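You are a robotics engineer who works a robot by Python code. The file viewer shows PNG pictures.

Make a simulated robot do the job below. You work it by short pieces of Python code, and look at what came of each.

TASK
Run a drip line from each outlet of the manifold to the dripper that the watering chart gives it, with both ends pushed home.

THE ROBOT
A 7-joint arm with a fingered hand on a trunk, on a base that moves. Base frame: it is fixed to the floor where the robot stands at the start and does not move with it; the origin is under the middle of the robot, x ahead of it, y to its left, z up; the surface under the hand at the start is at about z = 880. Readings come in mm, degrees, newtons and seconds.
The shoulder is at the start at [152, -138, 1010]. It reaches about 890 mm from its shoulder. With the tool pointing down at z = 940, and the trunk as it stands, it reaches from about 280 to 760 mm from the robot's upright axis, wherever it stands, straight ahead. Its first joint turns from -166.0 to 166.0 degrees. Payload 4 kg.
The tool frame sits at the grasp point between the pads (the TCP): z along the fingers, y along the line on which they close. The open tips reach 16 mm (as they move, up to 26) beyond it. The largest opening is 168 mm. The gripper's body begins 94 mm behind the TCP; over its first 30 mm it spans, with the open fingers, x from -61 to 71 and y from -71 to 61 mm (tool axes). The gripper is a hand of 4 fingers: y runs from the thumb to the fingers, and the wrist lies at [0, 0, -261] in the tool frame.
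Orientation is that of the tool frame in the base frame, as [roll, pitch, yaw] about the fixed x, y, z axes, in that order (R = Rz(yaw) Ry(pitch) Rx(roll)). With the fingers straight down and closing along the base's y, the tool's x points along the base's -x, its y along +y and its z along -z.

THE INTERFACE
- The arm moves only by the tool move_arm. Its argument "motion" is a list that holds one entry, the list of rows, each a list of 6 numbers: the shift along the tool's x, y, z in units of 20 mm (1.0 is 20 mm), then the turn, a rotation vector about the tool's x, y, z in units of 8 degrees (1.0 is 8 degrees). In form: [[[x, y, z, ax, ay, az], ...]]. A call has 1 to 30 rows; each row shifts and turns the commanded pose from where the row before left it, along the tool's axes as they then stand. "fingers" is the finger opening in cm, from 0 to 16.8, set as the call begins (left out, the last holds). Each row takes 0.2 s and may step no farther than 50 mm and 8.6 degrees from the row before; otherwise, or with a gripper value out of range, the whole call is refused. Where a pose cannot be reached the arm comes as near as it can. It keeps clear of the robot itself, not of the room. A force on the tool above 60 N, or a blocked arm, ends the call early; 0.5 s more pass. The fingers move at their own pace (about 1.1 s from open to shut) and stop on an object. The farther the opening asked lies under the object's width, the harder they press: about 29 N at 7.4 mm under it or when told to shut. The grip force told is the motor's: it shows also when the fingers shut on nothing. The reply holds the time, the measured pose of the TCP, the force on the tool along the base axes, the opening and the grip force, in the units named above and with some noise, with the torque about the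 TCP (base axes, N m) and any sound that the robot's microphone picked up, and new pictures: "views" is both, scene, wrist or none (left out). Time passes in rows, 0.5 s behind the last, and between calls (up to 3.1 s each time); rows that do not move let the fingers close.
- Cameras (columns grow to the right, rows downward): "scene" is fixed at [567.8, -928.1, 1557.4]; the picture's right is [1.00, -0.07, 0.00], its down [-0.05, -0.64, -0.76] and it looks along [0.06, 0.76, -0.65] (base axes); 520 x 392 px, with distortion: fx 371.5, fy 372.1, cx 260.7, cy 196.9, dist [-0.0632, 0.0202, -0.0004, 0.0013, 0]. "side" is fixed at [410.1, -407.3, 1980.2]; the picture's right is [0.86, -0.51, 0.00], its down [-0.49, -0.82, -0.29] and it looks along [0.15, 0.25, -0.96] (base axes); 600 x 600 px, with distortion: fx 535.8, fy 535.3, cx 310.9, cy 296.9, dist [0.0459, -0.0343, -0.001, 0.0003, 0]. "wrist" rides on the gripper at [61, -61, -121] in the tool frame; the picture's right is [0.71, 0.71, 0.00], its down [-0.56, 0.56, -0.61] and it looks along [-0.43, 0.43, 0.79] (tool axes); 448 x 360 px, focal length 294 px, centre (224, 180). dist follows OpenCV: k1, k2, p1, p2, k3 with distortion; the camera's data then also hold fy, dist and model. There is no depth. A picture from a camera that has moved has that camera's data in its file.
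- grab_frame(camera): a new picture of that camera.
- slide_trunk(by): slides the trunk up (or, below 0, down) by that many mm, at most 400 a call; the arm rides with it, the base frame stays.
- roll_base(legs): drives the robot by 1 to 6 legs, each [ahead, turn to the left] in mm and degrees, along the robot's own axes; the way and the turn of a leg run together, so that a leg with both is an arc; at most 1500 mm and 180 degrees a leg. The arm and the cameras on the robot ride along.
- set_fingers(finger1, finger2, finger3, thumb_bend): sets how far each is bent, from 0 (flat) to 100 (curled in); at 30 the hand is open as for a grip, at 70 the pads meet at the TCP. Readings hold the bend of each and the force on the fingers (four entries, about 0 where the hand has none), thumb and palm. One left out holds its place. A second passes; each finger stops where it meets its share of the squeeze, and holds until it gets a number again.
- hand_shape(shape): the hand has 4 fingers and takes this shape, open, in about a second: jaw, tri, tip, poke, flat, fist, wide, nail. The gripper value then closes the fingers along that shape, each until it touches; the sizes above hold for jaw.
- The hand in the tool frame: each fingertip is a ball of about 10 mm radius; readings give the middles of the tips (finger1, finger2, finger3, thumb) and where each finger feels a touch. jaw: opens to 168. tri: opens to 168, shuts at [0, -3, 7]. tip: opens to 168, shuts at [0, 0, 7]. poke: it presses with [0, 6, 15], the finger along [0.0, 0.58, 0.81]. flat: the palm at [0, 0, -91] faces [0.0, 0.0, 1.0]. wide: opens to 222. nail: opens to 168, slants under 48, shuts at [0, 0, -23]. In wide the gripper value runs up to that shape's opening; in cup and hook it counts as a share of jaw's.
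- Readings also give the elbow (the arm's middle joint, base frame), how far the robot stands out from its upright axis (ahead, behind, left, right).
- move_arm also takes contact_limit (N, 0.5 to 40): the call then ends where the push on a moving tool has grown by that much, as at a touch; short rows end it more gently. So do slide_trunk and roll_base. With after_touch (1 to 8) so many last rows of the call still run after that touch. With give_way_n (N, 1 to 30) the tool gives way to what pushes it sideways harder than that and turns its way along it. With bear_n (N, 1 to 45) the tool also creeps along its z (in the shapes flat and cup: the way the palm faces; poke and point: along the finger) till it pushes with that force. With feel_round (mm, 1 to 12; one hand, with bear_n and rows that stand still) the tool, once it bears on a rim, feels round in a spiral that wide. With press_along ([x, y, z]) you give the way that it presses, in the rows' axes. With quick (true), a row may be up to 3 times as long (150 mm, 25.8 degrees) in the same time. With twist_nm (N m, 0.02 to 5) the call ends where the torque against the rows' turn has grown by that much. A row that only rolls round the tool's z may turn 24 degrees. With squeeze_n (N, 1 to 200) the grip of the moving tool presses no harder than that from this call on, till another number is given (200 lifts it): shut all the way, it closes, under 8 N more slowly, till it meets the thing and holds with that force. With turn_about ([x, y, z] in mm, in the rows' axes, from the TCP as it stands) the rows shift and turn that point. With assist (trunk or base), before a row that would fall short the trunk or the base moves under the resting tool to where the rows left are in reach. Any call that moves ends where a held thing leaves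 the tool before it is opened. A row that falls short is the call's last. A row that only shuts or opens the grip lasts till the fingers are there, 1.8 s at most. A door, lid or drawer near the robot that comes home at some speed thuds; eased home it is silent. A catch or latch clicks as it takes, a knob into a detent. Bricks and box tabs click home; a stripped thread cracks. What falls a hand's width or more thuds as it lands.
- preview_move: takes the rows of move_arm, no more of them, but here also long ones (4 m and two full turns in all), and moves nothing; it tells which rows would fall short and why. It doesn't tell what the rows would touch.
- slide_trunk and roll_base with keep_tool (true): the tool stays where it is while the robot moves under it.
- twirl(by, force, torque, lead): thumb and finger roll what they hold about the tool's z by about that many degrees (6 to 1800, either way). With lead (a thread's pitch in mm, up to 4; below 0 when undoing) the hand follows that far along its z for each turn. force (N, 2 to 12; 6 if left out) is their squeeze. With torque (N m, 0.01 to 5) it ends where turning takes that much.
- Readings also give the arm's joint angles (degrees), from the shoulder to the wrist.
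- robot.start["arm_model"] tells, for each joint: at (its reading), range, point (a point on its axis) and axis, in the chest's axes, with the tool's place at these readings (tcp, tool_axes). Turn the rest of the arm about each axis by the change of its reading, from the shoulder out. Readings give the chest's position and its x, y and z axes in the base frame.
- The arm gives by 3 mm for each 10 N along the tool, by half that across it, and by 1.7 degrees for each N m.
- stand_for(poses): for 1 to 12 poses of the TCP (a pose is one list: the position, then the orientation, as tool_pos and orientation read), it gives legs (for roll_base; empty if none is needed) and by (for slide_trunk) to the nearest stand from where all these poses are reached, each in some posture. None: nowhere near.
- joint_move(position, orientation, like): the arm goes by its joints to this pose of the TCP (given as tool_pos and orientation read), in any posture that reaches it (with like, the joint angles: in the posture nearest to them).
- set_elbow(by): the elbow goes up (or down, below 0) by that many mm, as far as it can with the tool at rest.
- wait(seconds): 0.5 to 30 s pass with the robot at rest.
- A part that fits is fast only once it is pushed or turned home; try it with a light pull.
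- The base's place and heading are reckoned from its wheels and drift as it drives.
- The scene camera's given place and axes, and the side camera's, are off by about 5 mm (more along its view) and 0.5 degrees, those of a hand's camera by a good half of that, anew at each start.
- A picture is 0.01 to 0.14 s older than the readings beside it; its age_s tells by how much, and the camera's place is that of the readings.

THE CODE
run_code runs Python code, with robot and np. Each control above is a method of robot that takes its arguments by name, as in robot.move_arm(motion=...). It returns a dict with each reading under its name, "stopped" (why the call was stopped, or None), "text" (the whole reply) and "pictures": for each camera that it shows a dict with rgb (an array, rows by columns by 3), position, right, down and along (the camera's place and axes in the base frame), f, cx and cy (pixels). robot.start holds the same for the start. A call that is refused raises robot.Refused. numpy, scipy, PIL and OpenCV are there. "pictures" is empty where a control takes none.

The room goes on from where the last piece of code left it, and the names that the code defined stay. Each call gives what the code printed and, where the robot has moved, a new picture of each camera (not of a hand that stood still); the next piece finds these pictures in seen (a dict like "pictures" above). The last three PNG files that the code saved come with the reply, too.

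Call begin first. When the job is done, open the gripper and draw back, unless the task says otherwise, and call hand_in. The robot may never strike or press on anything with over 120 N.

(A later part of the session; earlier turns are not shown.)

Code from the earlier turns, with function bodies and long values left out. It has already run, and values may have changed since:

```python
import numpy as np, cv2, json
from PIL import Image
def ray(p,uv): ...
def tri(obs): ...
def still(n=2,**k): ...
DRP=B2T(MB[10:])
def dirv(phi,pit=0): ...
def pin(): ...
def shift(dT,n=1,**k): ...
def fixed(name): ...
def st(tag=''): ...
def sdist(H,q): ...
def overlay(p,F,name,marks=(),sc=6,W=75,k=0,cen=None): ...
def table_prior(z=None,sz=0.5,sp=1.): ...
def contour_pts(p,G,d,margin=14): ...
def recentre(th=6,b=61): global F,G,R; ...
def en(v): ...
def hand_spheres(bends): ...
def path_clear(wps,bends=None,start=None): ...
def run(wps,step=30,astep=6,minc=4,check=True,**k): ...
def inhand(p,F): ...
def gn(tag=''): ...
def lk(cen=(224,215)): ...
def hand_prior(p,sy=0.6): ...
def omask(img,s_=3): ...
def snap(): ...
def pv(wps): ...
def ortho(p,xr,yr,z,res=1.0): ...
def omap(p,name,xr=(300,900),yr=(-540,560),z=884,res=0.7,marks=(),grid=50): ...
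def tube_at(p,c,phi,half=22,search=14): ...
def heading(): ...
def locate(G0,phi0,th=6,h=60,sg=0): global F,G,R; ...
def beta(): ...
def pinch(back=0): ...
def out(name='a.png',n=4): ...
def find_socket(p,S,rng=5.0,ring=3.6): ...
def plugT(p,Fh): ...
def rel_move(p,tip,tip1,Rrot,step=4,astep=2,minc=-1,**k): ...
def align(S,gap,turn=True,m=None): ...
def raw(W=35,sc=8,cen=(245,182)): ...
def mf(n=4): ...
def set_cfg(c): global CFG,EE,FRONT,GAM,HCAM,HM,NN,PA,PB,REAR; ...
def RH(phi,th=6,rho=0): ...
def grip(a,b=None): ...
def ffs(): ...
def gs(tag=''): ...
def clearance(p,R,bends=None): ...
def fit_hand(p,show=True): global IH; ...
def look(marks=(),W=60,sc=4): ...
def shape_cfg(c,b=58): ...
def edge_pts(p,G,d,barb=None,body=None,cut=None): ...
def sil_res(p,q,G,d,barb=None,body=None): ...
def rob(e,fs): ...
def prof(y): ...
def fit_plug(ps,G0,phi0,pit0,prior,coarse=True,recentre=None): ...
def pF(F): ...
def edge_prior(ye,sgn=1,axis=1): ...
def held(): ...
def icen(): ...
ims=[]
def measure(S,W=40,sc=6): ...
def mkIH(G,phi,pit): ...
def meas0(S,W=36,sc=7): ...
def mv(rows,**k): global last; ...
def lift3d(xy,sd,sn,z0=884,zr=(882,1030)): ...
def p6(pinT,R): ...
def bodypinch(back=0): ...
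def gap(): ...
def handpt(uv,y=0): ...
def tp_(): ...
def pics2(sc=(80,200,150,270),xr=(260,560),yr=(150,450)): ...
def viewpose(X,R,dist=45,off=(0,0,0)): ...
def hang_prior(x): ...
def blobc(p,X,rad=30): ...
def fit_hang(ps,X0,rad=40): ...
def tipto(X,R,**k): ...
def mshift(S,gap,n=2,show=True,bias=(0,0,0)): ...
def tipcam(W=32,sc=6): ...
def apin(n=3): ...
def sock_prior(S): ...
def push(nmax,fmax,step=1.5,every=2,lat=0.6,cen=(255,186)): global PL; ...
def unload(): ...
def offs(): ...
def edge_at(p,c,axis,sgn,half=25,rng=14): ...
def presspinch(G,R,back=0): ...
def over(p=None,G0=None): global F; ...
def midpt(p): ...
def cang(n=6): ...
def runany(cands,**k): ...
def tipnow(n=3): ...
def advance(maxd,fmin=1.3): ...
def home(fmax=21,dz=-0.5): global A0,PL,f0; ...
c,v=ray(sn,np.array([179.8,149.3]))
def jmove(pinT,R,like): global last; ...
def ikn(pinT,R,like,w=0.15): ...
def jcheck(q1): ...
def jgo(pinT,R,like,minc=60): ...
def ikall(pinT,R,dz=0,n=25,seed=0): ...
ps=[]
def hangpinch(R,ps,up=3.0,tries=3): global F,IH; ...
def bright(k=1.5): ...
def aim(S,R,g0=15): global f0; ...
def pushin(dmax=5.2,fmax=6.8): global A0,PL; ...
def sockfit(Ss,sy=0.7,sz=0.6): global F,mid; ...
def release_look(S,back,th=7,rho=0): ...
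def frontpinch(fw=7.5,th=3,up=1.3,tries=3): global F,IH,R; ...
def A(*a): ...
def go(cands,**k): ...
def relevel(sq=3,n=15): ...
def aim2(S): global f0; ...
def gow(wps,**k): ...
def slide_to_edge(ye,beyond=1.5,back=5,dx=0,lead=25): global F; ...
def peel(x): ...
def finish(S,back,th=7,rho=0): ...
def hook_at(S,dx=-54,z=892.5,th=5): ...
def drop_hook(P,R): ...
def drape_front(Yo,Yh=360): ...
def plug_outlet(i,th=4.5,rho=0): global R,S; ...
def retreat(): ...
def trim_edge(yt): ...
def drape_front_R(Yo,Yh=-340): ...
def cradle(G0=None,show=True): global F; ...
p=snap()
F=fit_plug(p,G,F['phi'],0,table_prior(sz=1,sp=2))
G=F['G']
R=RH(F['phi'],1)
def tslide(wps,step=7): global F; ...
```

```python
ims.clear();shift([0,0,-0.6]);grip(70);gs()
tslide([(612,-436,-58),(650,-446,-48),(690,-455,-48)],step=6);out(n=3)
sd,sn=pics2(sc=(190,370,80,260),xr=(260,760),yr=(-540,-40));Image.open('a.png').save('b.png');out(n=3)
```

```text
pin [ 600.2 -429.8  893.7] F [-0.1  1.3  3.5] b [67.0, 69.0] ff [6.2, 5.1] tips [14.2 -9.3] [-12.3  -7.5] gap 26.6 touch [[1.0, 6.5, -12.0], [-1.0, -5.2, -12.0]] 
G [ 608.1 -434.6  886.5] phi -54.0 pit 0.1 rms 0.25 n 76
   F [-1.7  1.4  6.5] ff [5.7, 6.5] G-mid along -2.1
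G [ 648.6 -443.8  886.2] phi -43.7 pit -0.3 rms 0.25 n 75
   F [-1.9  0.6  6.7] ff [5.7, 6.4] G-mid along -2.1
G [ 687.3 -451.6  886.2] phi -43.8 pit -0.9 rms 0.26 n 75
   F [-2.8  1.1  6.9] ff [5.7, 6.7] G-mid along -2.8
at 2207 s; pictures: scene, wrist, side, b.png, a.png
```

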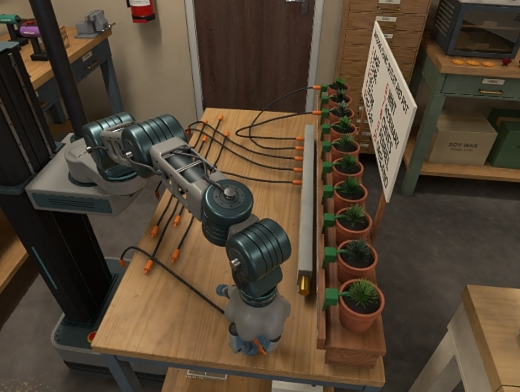

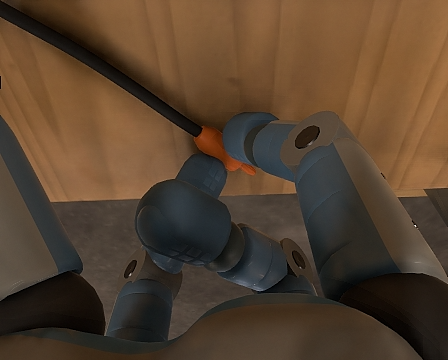

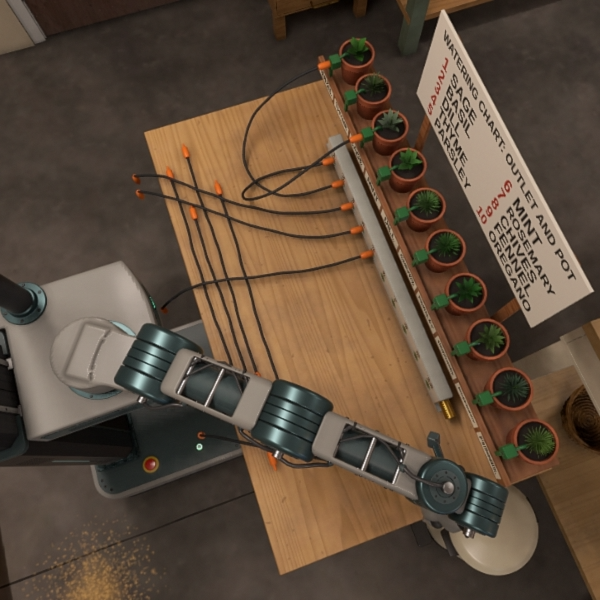

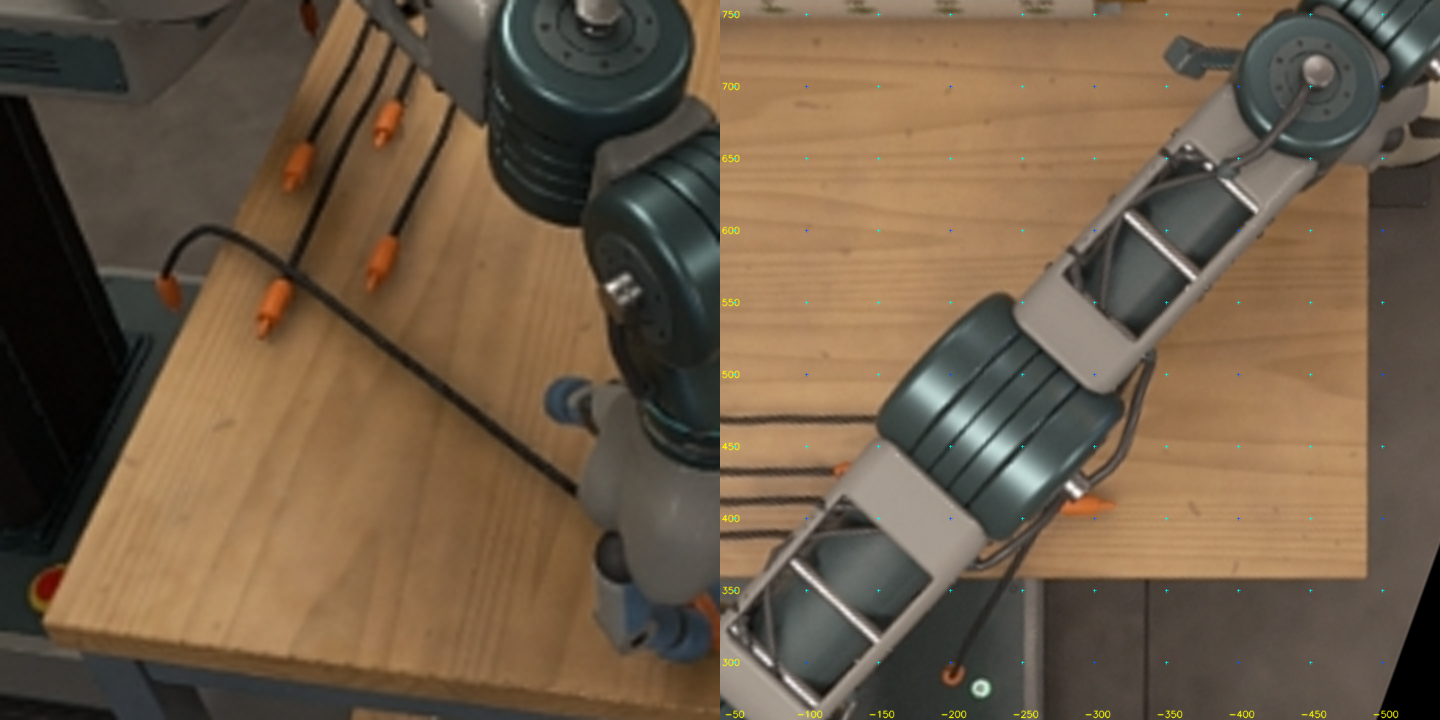

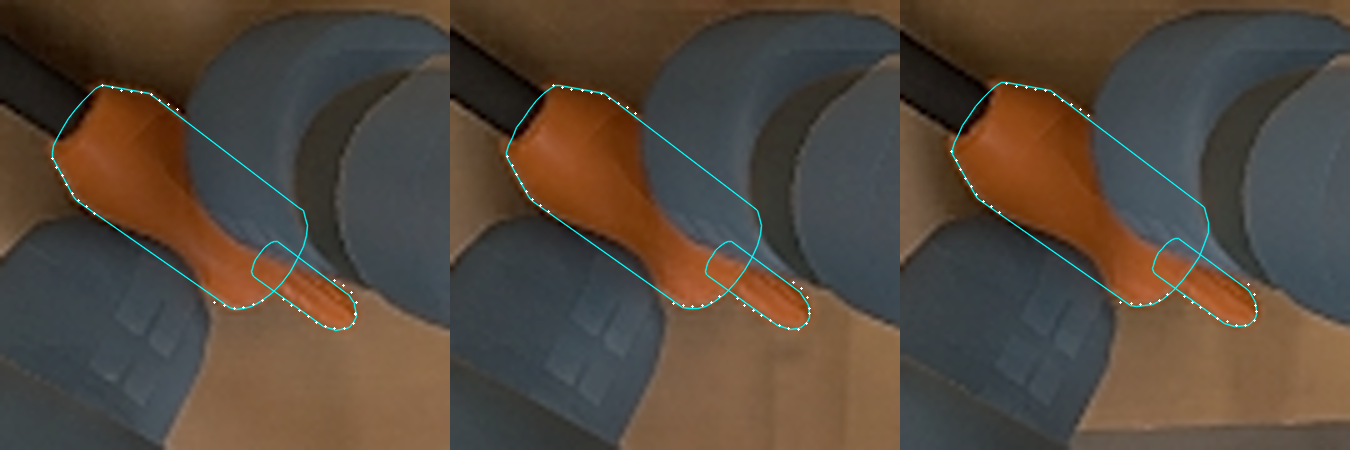

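```python
ims.clear();shift([0,0,0.7]);tslide([(660,-468,-44),(632,-478,-44)],step=6)
grip(66);grip(64);p=over();shift([0,0,14],n=3);p=over()
c=F['G']-dirv(F['phi'])*45;print('tube',tube_at(p,c,F['phi'],half=15,search=10));print('edge',edge_at(p,[F['G'][0]+45,-494],1,-1,half=12));raw(150,2,(224,180));out(n=3)
```

```text
G [ 663.2 -467.2  886.4] phi -40.9 pit 0.4 rms 0.26 n 78
   F [3.5 2.4 7.5] ff [8.9, 2.6] G-mid along -2.4
G [ 631.8 -475.1  886.6] phi -41.4 pit 0.7 rms 0.22 n 79
   F [2.2 1.1 6.5] ff [7.0, 3.0] G-mid along -2.5
   >> heard: thud, thud
Traceback (most recent call last):
  File "code234", line 2, in <module>
    grip(66);grip(64);p=over();shift([0,0,14],n=3);p=over()
                        ~~~~^^
  File "code142", line 4, in over
    p=p or snap();F=fit_plug(p,F['G'] if G0 is None else G0,F['phi'],F['pit'],table_prior(sz=1,sp=8),recentre=False);pF(F);ims.append(overlay(p,F,None,sc=5,W=45))
                                                                                                                     ~~^^^
  File "code75", line 22, in pF
    def pF(F): print('G',F['G'],'phi %.1f pit %.1f rms %.2f n %d'%(F['phi'],F['pit'],F['rms'],F['n']))
                         ~^^^^^
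TypeError: 'NoneType' object is not subscriptable
at 2217 s; pictures: scene, wrist, side
```

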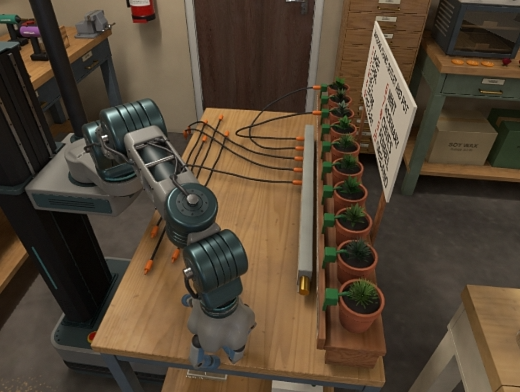

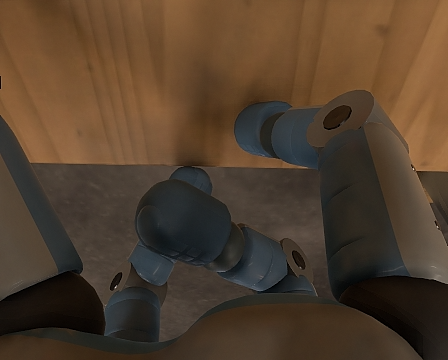

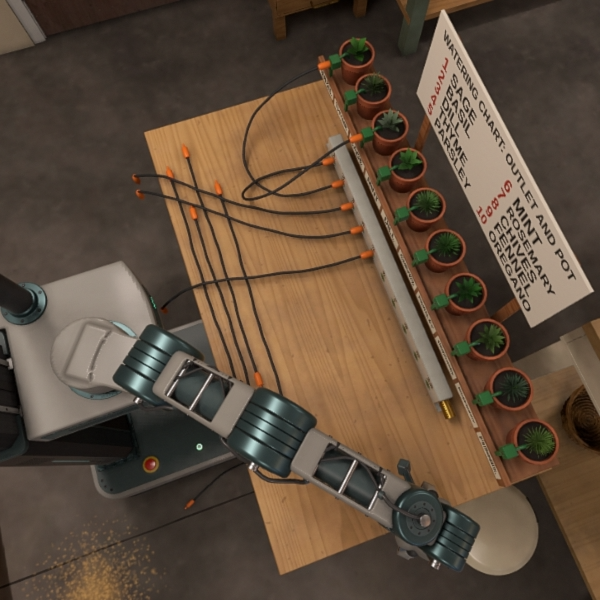

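```python
go([(pin()+[0,0,80],RH(-44,0)),(A(600,-200,1100),RH(-30,5)),(A(600,100,1150),RH(-20,15))],step=35);st()
sd=fixed('side');sn=fixed('scene')
Image.fromarray(np.hstack([cv2.resize(sd['rgb'][360:600,80:320],(840,840),interpolation=cv2.INTER_CUBIC),cv2.resize(sn['rgb'][192:392,0:200],(840,840),interpolation=cv2.INTER_CUBIC)])).save('a.png')
omap(sd,'b.png')
```

```text
pin [ 599.8  100.  1150.4] F [ 1.  -0.3  1.5] bend [64.0, 100.0, 64.0, 0.0] ff [0.0, 0.0, 0.0, 0.0, 0.1, 0.0] j [-39, 21, -12, 98, 51, 78, -12] chest 1088.9
at 2224 s; pictures: scene, wrist, side, a.png, b.png
```

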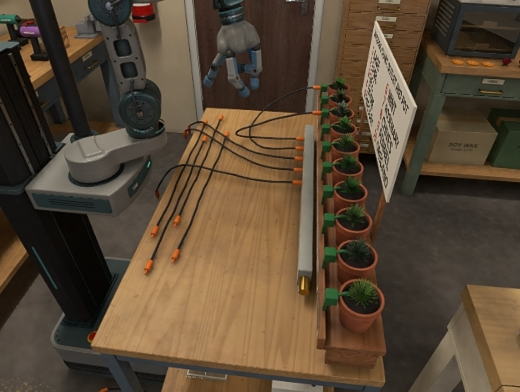

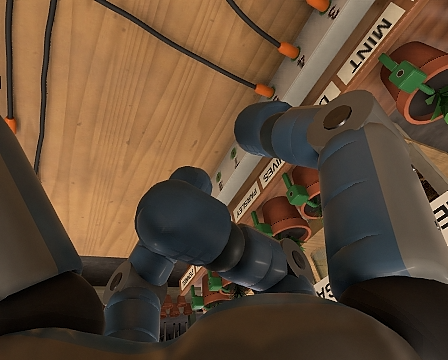

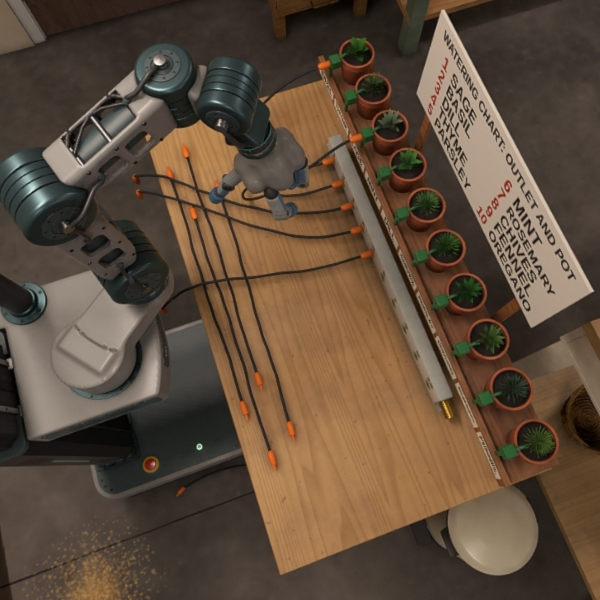

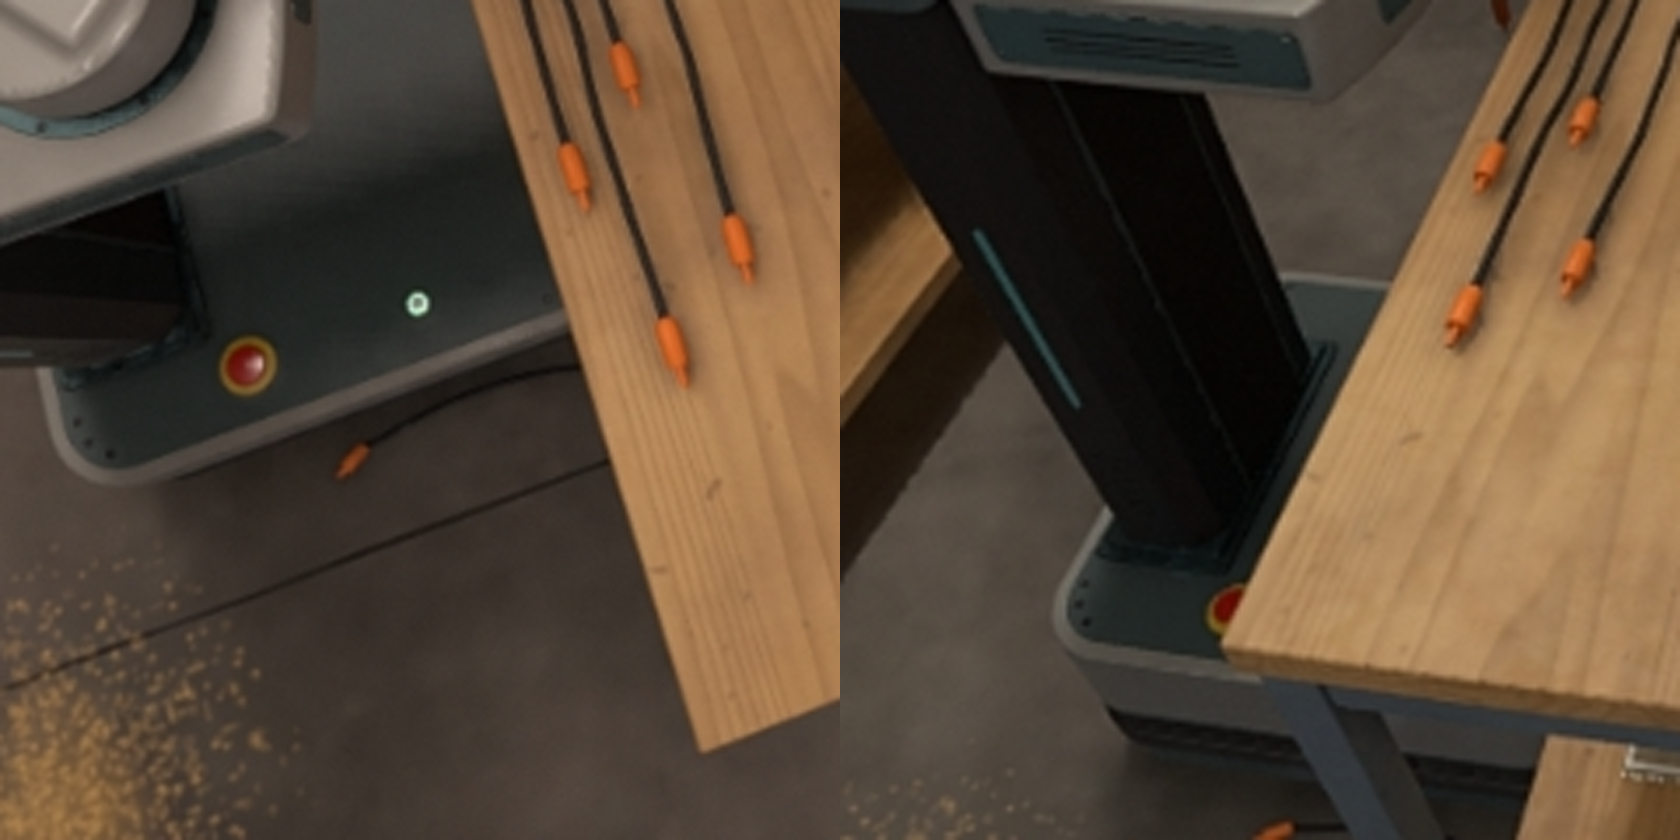

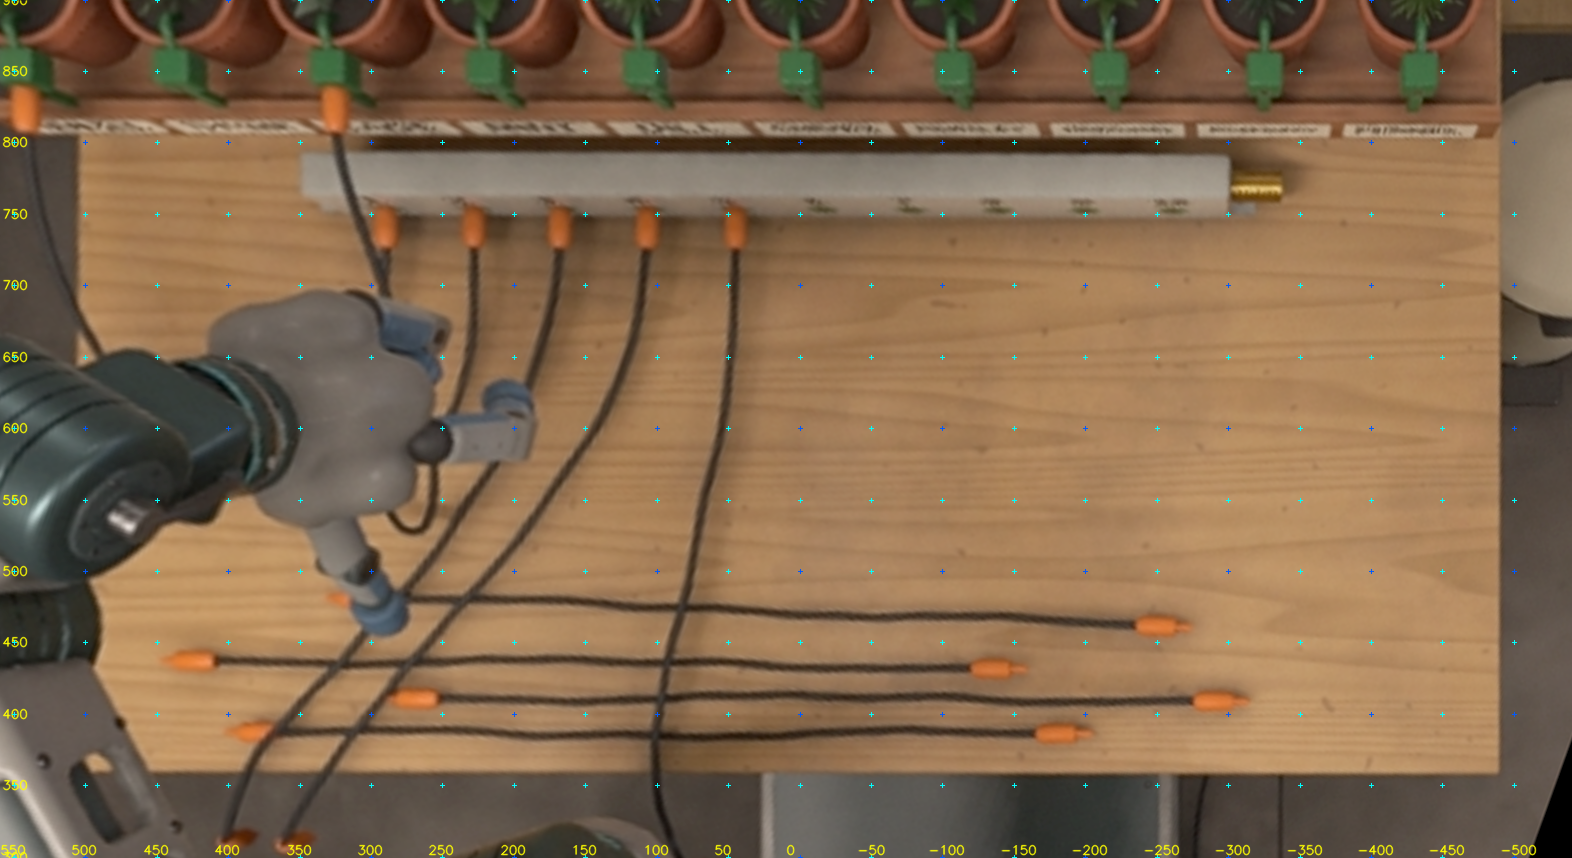

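```python
c,v=ray(sd,(180.5,491.5));print('floor plug',c+v*(7-c[2])/v[2])
for uv in ((200,477),(220,468),(244,465)):
    c,v=ray(sd,uv);print('tube',c+v*(3-c[2])/v[2])
import linecache
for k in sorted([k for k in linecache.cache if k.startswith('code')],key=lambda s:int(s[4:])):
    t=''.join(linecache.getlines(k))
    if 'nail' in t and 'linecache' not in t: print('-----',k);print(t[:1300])
```

```text
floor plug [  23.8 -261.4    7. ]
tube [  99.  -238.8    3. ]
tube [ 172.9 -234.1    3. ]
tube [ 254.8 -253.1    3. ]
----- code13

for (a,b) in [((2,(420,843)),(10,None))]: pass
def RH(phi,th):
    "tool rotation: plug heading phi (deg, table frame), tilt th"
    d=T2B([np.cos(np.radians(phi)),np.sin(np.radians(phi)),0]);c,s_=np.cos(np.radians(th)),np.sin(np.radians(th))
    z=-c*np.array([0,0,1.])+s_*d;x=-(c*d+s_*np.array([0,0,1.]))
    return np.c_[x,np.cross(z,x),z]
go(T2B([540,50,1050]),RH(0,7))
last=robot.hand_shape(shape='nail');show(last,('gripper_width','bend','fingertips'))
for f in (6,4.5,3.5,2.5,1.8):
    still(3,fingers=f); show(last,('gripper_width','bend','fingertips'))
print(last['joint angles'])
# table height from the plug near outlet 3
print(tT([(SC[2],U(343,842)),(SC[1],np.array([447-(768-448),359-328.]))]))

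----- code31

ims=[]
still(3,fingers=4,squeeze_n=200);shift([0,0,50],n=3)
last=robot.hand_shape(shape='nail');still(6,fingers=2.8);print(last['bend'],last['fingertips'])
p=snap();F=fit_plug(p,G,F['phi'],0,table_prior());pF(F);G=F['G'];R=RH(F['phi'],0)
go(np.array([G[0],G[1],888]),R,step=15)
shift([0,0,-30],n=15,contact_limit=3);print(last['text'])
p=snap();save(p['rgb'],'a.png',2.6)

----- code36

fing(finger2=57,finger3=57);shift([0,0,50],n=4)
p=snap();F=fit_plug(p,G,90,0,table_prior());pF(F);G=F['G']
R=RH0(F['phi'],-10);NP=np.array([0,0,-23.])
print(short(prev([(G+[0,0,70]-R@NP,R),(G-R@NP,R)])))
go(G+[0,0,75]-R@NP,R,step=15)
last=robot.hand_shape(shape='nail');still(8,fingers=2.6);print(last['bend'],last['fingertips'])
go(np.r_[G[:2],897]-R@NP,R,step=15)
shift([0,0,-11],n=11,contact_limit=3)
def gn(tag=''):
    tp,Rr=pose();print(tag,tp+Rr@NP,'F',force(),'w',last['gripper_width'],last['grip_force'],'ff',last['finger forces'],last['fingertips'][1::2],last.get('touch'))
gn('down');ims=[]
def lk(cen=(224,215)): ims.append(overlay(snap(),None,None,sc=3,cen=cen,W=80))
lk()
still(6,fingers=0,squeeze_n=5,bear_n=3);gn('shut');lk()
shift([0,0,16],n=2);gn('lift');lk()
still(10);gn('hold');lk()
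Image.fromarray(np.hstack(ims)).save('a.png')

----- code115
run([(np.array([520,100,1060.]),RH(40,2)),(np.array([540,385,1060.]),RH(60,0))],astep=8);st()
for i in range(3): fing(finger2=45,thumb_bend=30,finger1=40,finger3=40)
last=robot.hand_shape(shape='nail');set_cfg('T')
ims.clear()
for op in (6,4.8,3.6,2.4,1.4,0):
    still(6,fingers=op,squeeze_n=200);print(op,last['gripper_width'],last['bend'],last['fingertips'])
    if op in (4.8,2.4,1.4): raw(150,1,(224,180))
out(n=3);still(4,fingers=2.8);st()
at 2224 s; pictures: none, as the robot has not moved
```

```python
print('floor plug by two cameras',tri([(sd,(180.5,491.5)),(sn,(103,390.5))]))
Image.fromarray(np.hstack([cv2.resize(sn['rgb'][110:150,170:210],(720,720),interpolation=cv2.INTER_CUBIC),cv2.resize(sd['rgb'][165:205,118:158],(720,720),interpolation=cv2.INTER_CUBIC)])).save('a.png')
for nm,a,b in (('c',(135.5,179),(188.5,130)),('d',(138.5,194),(185,134))):
    X,r=tri([(sd,a),(sn,b)]);print(nm,X,r)
    for h in (160,145,130):
        for t in (-70,-55):
            print('  ',h,t,robot.stand_for(poses=[p6(X,RH(h,t))])['text'].replace('\n',' | ')[:70],ikall(X,RH(h,t)))
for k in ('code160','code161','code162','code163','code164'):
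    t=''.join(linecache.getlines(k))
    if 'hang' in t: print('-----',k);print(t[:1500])
```

```text
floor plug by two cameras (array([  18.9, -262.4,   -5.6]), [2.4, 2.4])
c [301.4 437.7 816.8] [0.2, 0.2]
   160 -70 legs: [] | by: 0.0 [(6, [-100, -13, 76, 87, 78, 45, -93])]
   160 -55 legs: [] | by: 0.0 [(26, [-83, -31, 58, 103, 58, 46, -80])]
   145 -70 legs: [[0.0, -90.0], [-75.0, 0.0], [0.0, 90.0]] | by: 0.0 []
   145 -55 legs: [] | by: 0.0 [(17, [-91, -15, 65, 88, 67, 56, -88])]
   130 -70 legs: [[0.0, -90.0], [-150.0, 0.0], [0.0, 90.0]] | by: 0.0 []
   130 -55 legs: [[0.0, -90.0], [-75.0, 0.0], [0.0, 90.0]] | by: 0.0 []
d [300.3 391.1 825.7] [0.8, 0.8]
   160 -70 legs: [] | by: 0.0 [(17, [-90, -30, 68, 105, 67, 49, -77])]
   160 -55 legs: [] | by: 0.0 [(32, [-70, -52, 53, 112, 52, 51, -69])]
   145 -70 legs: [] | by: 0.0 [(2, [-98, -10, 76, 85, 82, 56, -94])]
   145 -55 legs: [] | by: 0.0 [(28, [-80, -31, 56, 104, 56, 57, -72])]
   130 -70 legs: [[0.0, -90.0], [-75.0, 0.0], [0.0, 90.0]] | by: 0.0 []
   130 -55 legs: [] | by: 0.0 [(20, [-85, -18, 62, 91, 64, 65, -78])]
at 2227 s; pictures: scene, wrist, side, a.png
```

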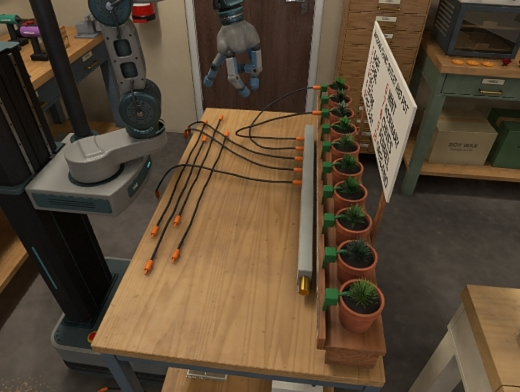

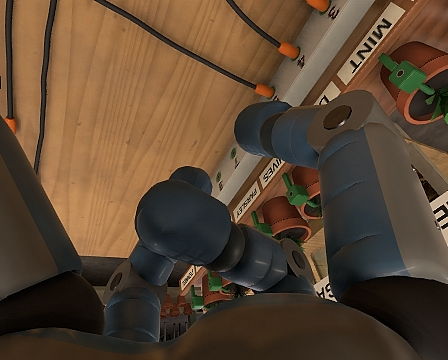

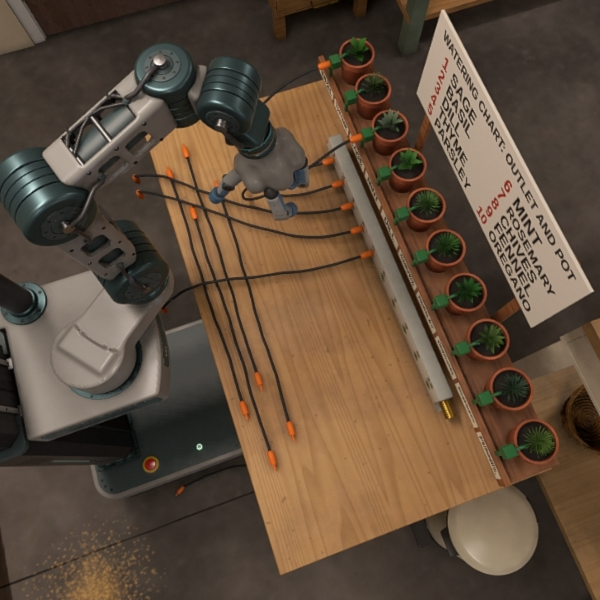

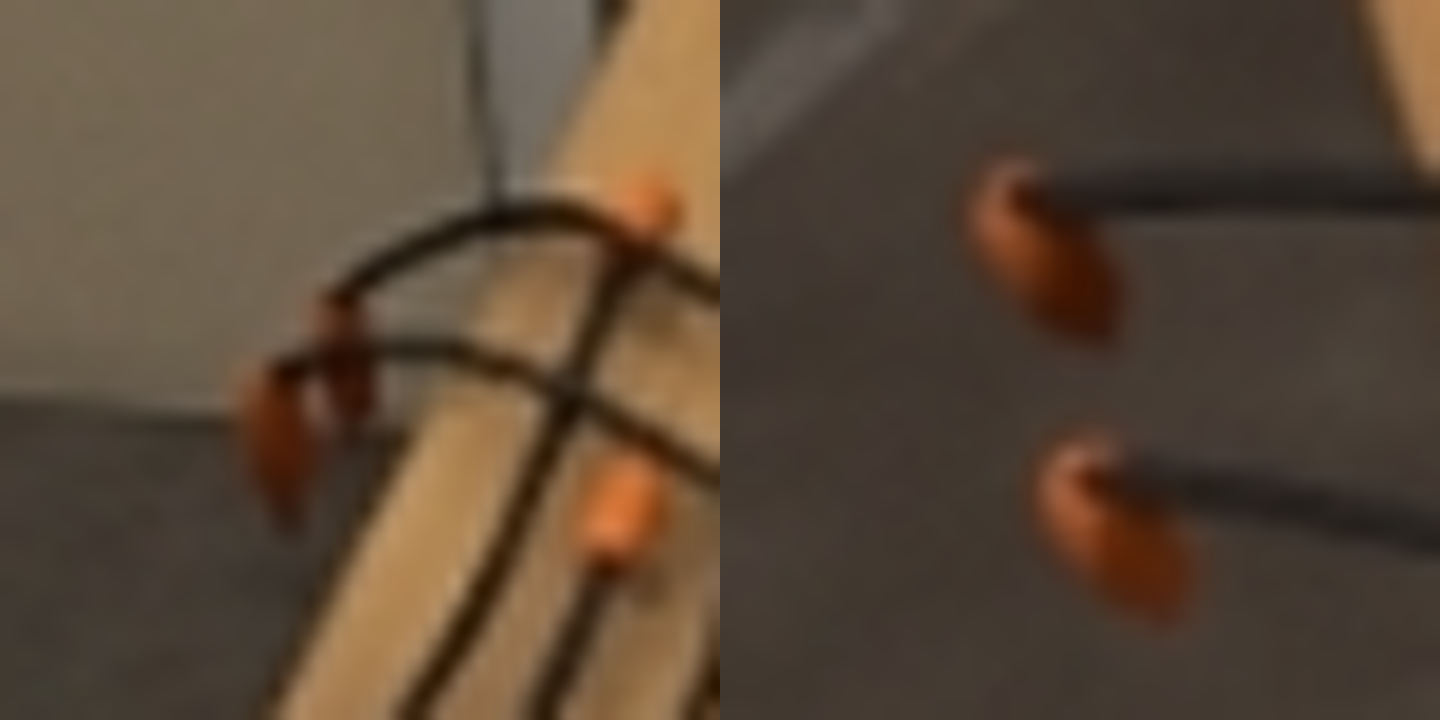

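```python
ks=sorted([k for k in linecache.cache if k.startswith('code')],key=lambda s:int(s[4:]))
def hang_views(X0,h,t=-55,rad=26):
    global F,ps
    R=RH(h,t);d=dirv(h);nl=dirv(h+90);grip(56);ps=[]
    for off in (-d*25+[0,0,75],d*20-nl*12+[0,0,55],-d*3+nl*8+[0,0,35]):
        go([(X0+off,R)],step=15,contact_limit=3);robot.wait(seconds=0.5);ps.append(snap())
    st();Image.fromarray(np.hstack([p['rgb'] for p in ps])).save('b.png')
    F=fit_hang(ps,X0,rad);pF(F);ims.clear()
    for k,p in enumerate(ps): ims.append(overlay(p,F,None,sc=6,W=40,k=k))
    out(n=3)
X0=A(301.4,437.7,817)
for h,t in ((170,-70),(175,-70),(170,-65),(180,-70)): print(h,t,ikall(X0,RH(h,t),n=10))
go([(A(520,250,1130),RH(30,10))],step=35)
jgo([470,330,1090],RH(100,0),[-35,-15,5,90,5,80,-50]);st()
jgo(X0+[20,0,250],RH(165,-35),[-65,-55,35,105,45,65,-70],minc=50);st()
hang_views(X0,170)
```

```text
170 -70 [(14, [-93, -27, 71, 101, 70, 40, -83])]
175 -70 [(17, [-89, -35, 70, 107, 67, 38, -79])]
170 -65 [(19, [-88, -32, 65, 106, 65, 40, -80])]
180 -70 [(19, [-85, -43, 69, 111, 65, 36, -76])]
 pin [ 468.7  330.  1090.2] F [ 0.   0.3 -0.9] bend [64.0, 100.0, 64.0, 0.0] ff [0.0, 0.1, 0.0, 0.0, 0.0, 0.1] j [-36, -19, -7, 103, 2, 84, -48] chest 1089.8  
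 pin [ 321.8  437.4 1067.7] F [-0.   0.2 -0.3] bend [64.0, 100.0, 64.0, 0.0] ff [0.0, 0.1, 0.0, 0.0, 0.0, 0.0] j [-82, -24, 12, 101, 84, 60, -137] chest 1090.6  
 pin [303.6 430.1 851.5] F [ 0.6 -0.1 -0.2] bend [56.0, 100.0, 56.0, 0.0] ff [0.0, 0.1, 0.1, 0.0, 0.1, 0.1] j [-90, -25, 46, 121, 56, 36, -80] chest 1090.3  
G [306.9 431.8 821.9] phi 179.9 pit -89.0 rms 0.36 n 140
at 2249 s; pictures: scene, wrist, side, b.png, a.png
```

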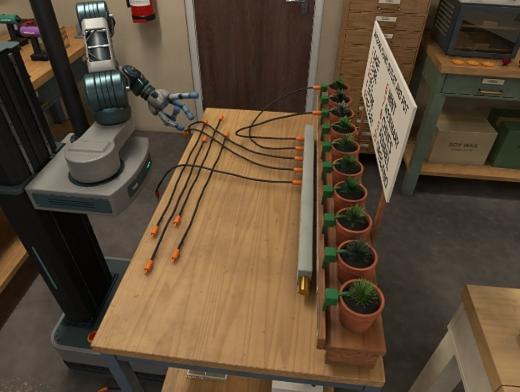

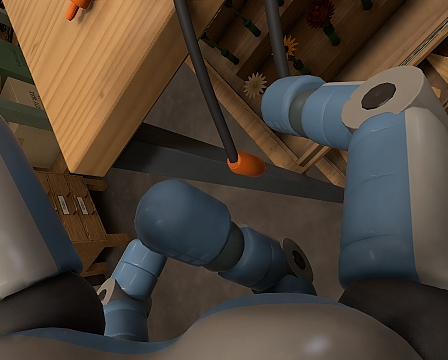

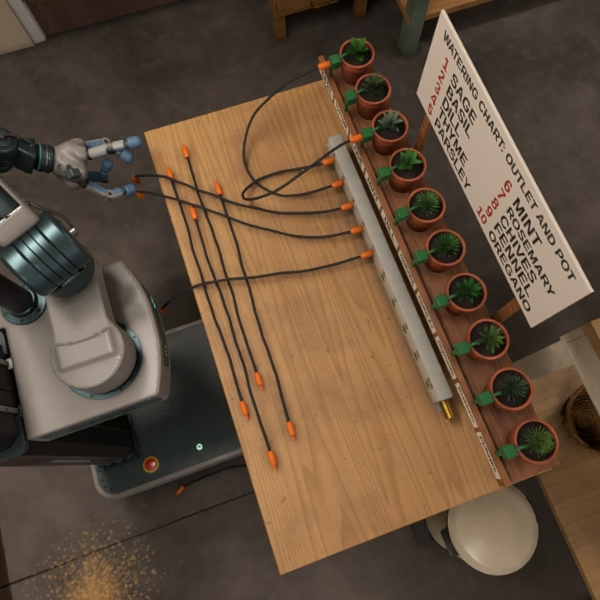

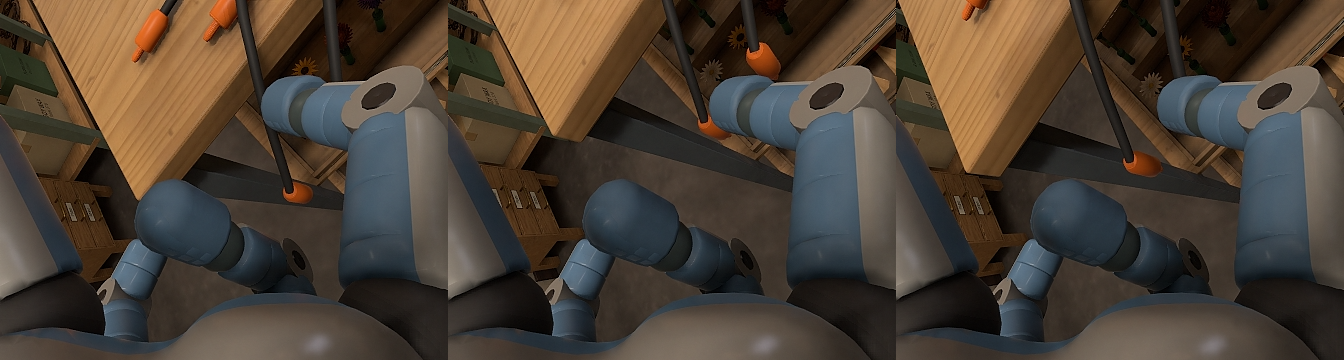

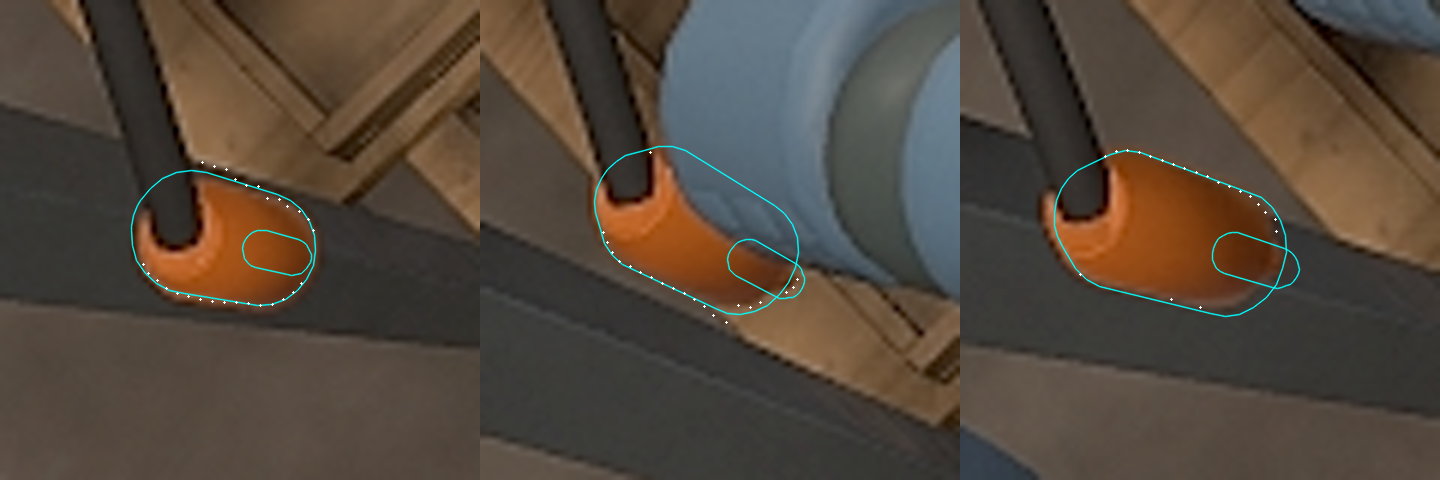

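```python
ims.clear();R=RH(170,-68);print(pv([(F['G']+[0,0,15],R),(F['G'],R)]))
ok=hangpinch(R,ps);IH=mkIH([2.8,0,-6],0,-22);p,Fh=look(W=45);out(n=3);st()
```

```text
('every row is in reach', (60.7, 'f3', 'table'))
G [309.3 432.9 818.8] phi 179.9 pit -89.0 rms 0.31 n 273
G [309.1 432.9 818.7] phi 180.0 pit -89.0 rms 0.17 n 80
shut pin [309.8 433.5 822.7] F [0.1 0.1 0.1] b [69.0, 69.0] ff [10.1, 10.1] tips [13.3 -6.1] [-12.6  -4.8] gap 25.9 touch [[0.1, 7.5, -4.9], [-0.6, -7.4, -4.9]] 
   contact offset fwd 0.4 up 0.2
    hand: tip [ 27.2  -0.1 -13.6] yaw -0.4 pit -20.3 above tips 2.9 rms 0.17 n 25
 pin [309.8 433.5 822.7] F [ 0.2 -0.4  0.3] bend [69.0, 100.0, 69.0, 0.0] ff [9.2, 0.0, 9.3, 0.0, 0.1, 0.0] j [-93, -25, 67, 107, 67, 38, -81] chest 1090.3
at 2258 s; pictures: scene, wrist, side, a.png
```

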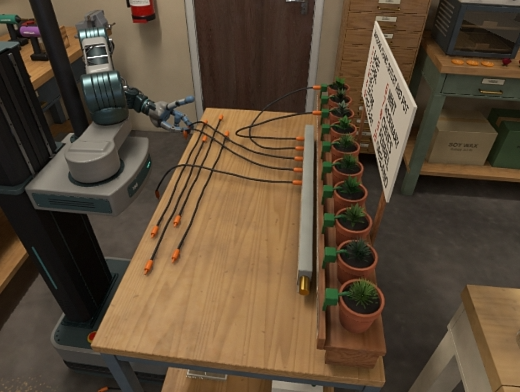

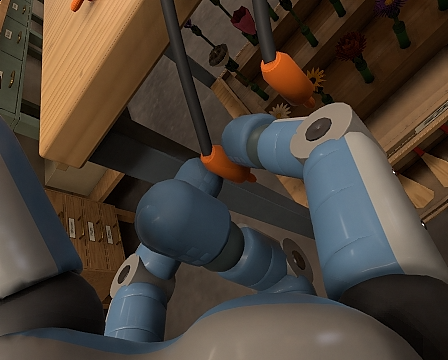

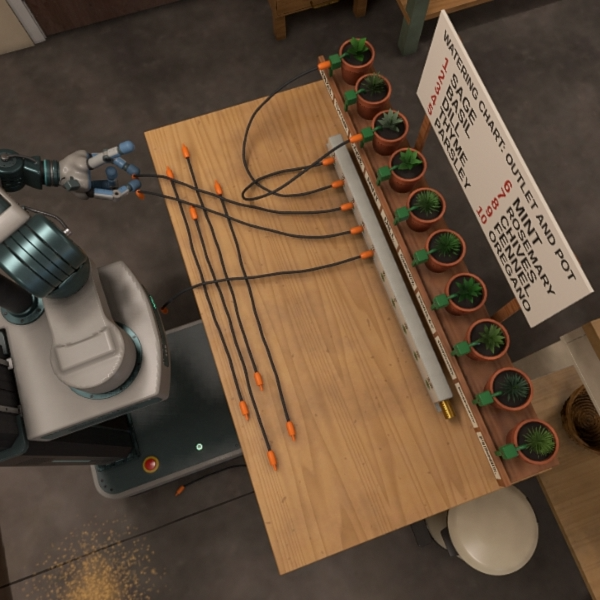

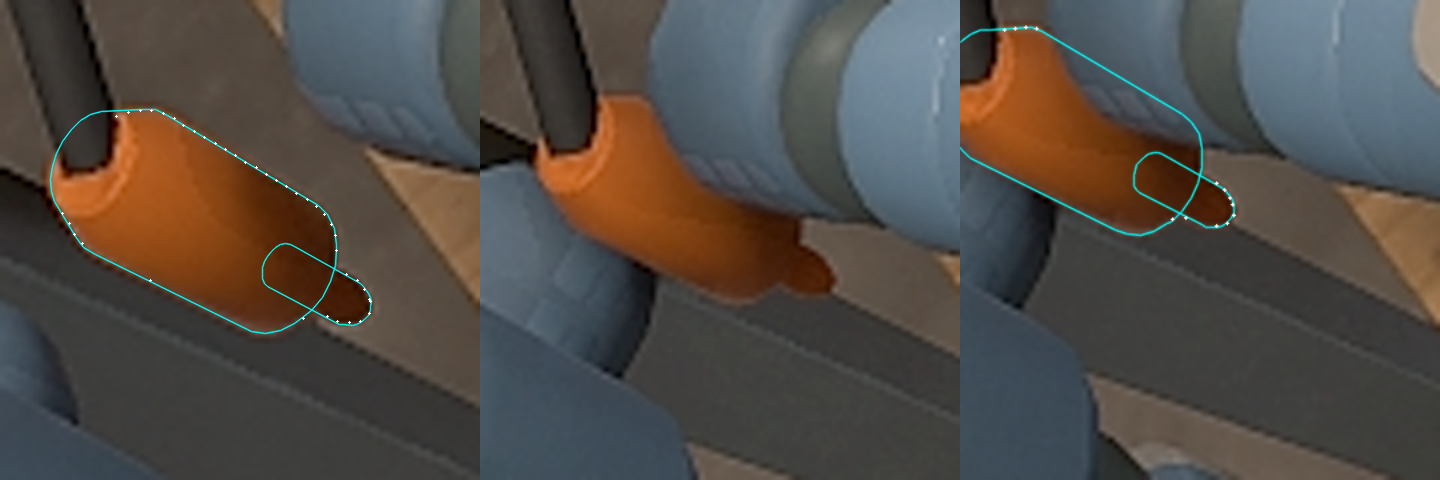

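```python
ims.clear()
go([[(A(300,425,865),RH(168,-58)),(A(315,405,965),RH(165,t1)),(A(400,350,1060),RH(140,t2))] for t1,t2 in ((-40,-10),(-30,0))],step=15,astep=5);gs('a');st();look(W=45)
go([[(A(450,230,z),RH(80,t)),(A(510,90,z),RH(20,15)),(A(620,50,1075),RH(0,20)),(A(720,56,1045),RH(0,21))] for z,t in ((1110,8),(1090,8),(1090,20))],step=15,astep=5);gs('b');st()
p,Fh=look(W=45);raw(150,2,(224,180));out(n=3)
```

```text
a pin [ 400.5  347.7 1057.9] F [ 0.4  0.1 -0.2] b [69.0, 69.0] ff [9.2, 9.2] tips [13.3 -6.1] [-12.9  -6.6] gap 26.2 touch [[-0.1, 6.5, -6.7], [-0.7, -6.5, -6.1]] 
 pin [ 400.5  347.7 1057.9] F [ 0.4  0.1 -0.2] bend [69.0, 100.0, 69.0, 0.0] ff [9.2, 0.0, 9.2, 0.0, 0.0, 0.0] j [-62, -10, -10, 114, 42, 76, -108] chest 1089.8  
    hand: tip [ 27.3  -0.2 -14. ] yaw -0.4 pit -21.0 above tips 2.8 rms 0.18 n 56
b pin [ 719.6   56.2 1046.3] F [ 0.3 -0.1  0.4] b [69.0, 69.0] ff [9.2, 9.2] tips [13.3 -6.1] [-13.3  -5.2] gap 26.6 touch [[-1.0, 5.9, -6.3], [0.1, -6.2, -6.3]] 
 pin [ 719.6   56.2 1046.3] F [ 0.3 -0.1  0.4] bend [69.0, 100.0, 69.0, 0.0] ff [9.2, 0.1, 9.2, 0.0, 0.1, 0.0] j [-32, 38, 1, 108, -4, 51, -3] chest 1090.3  
    hand: tip [28.2  0.   9.1] yaw 0.2 pit 20.7 above tips 4.1 rms 0.44 n 39
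at 2274 s; pictures: scene, wrist, side, a.png
```

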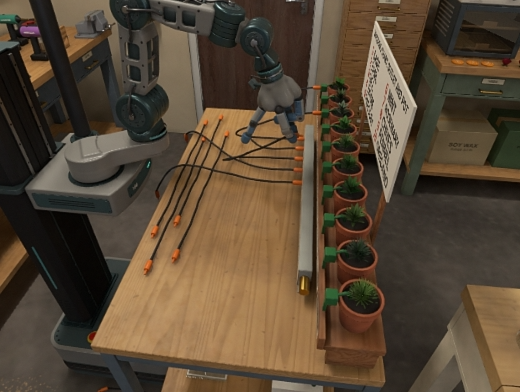

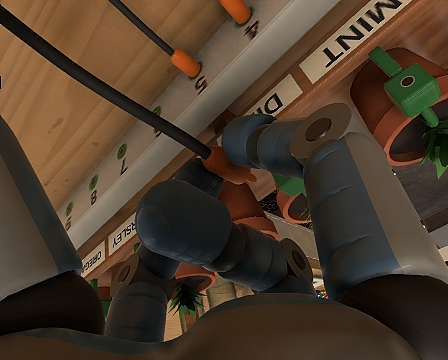

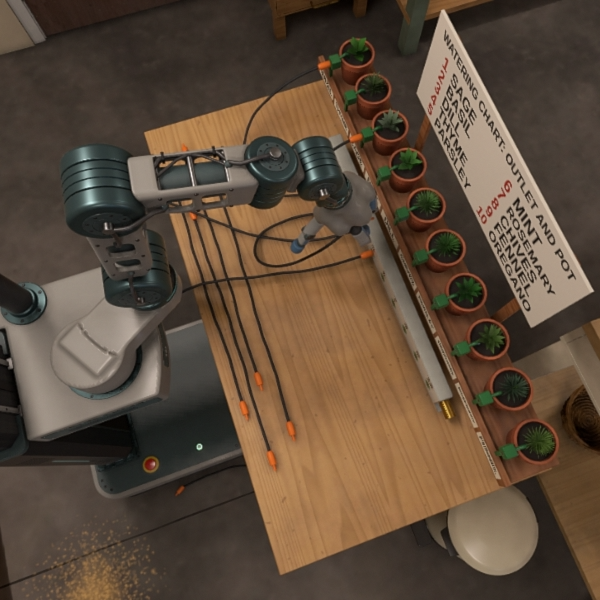

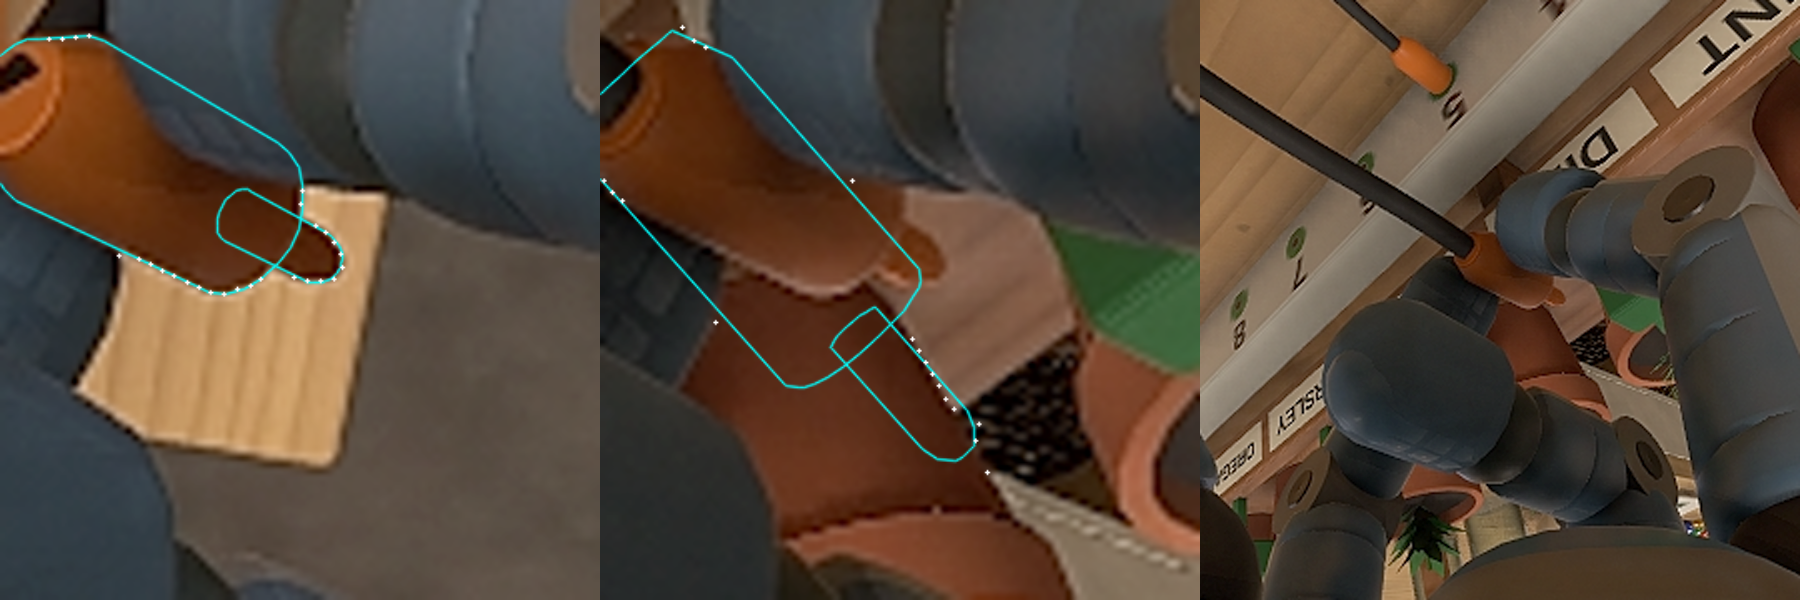

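```python
def looks(W=45,tol=2.5):
    "look, but keep the old fit if the new one jumps"
    global IH
    old=IH;p,Fh=look(W=W)
    if Fh is None or Fh['rms']>0.35 or Fh['n']<35 or np.linalg.norm(Fh['tip']-old['tip'])>tol: IH=old;print('    (kept old fit)')
    return p
IH=mkIH(A(27.3,-0.2,-14)-27*dirv(-0.4,-21),-0.4,-21)
ims.clear();S=np.array(DRP[4],float)+[3,0,-2];R=RH(0,21);print(S)
go([tipto(S+[-25,0,3],R),tipto(S+[-12,0,0],R)],step=8,minc=0,contact_limit=3);looks();ok,dx=aim2(S);bright();out(n=4)
```

```text
[ 800.7   56.2 1018.8]
    hand: tip [ 27.9   0.4 -14.8] yaw 1.0 pit -21.3 above tips 1.7 rms 0.35 n 74
   tip-socket [-12.    0.6  -3.2] yaw 1.2 pit -0.3 S-model [ 0.  -0.8  0.9] score 44
   tip-socket [-5.5  0.3 -0.5] yaw 1.1 pit -0.3 S-model [ 0.  -0.9  1.4] score 32
touch False [-0.8  0.1  0.1] tip-S [3.  0.1 2.5]
at 2303 s; pictures: scene, wrist, side, a.png
```

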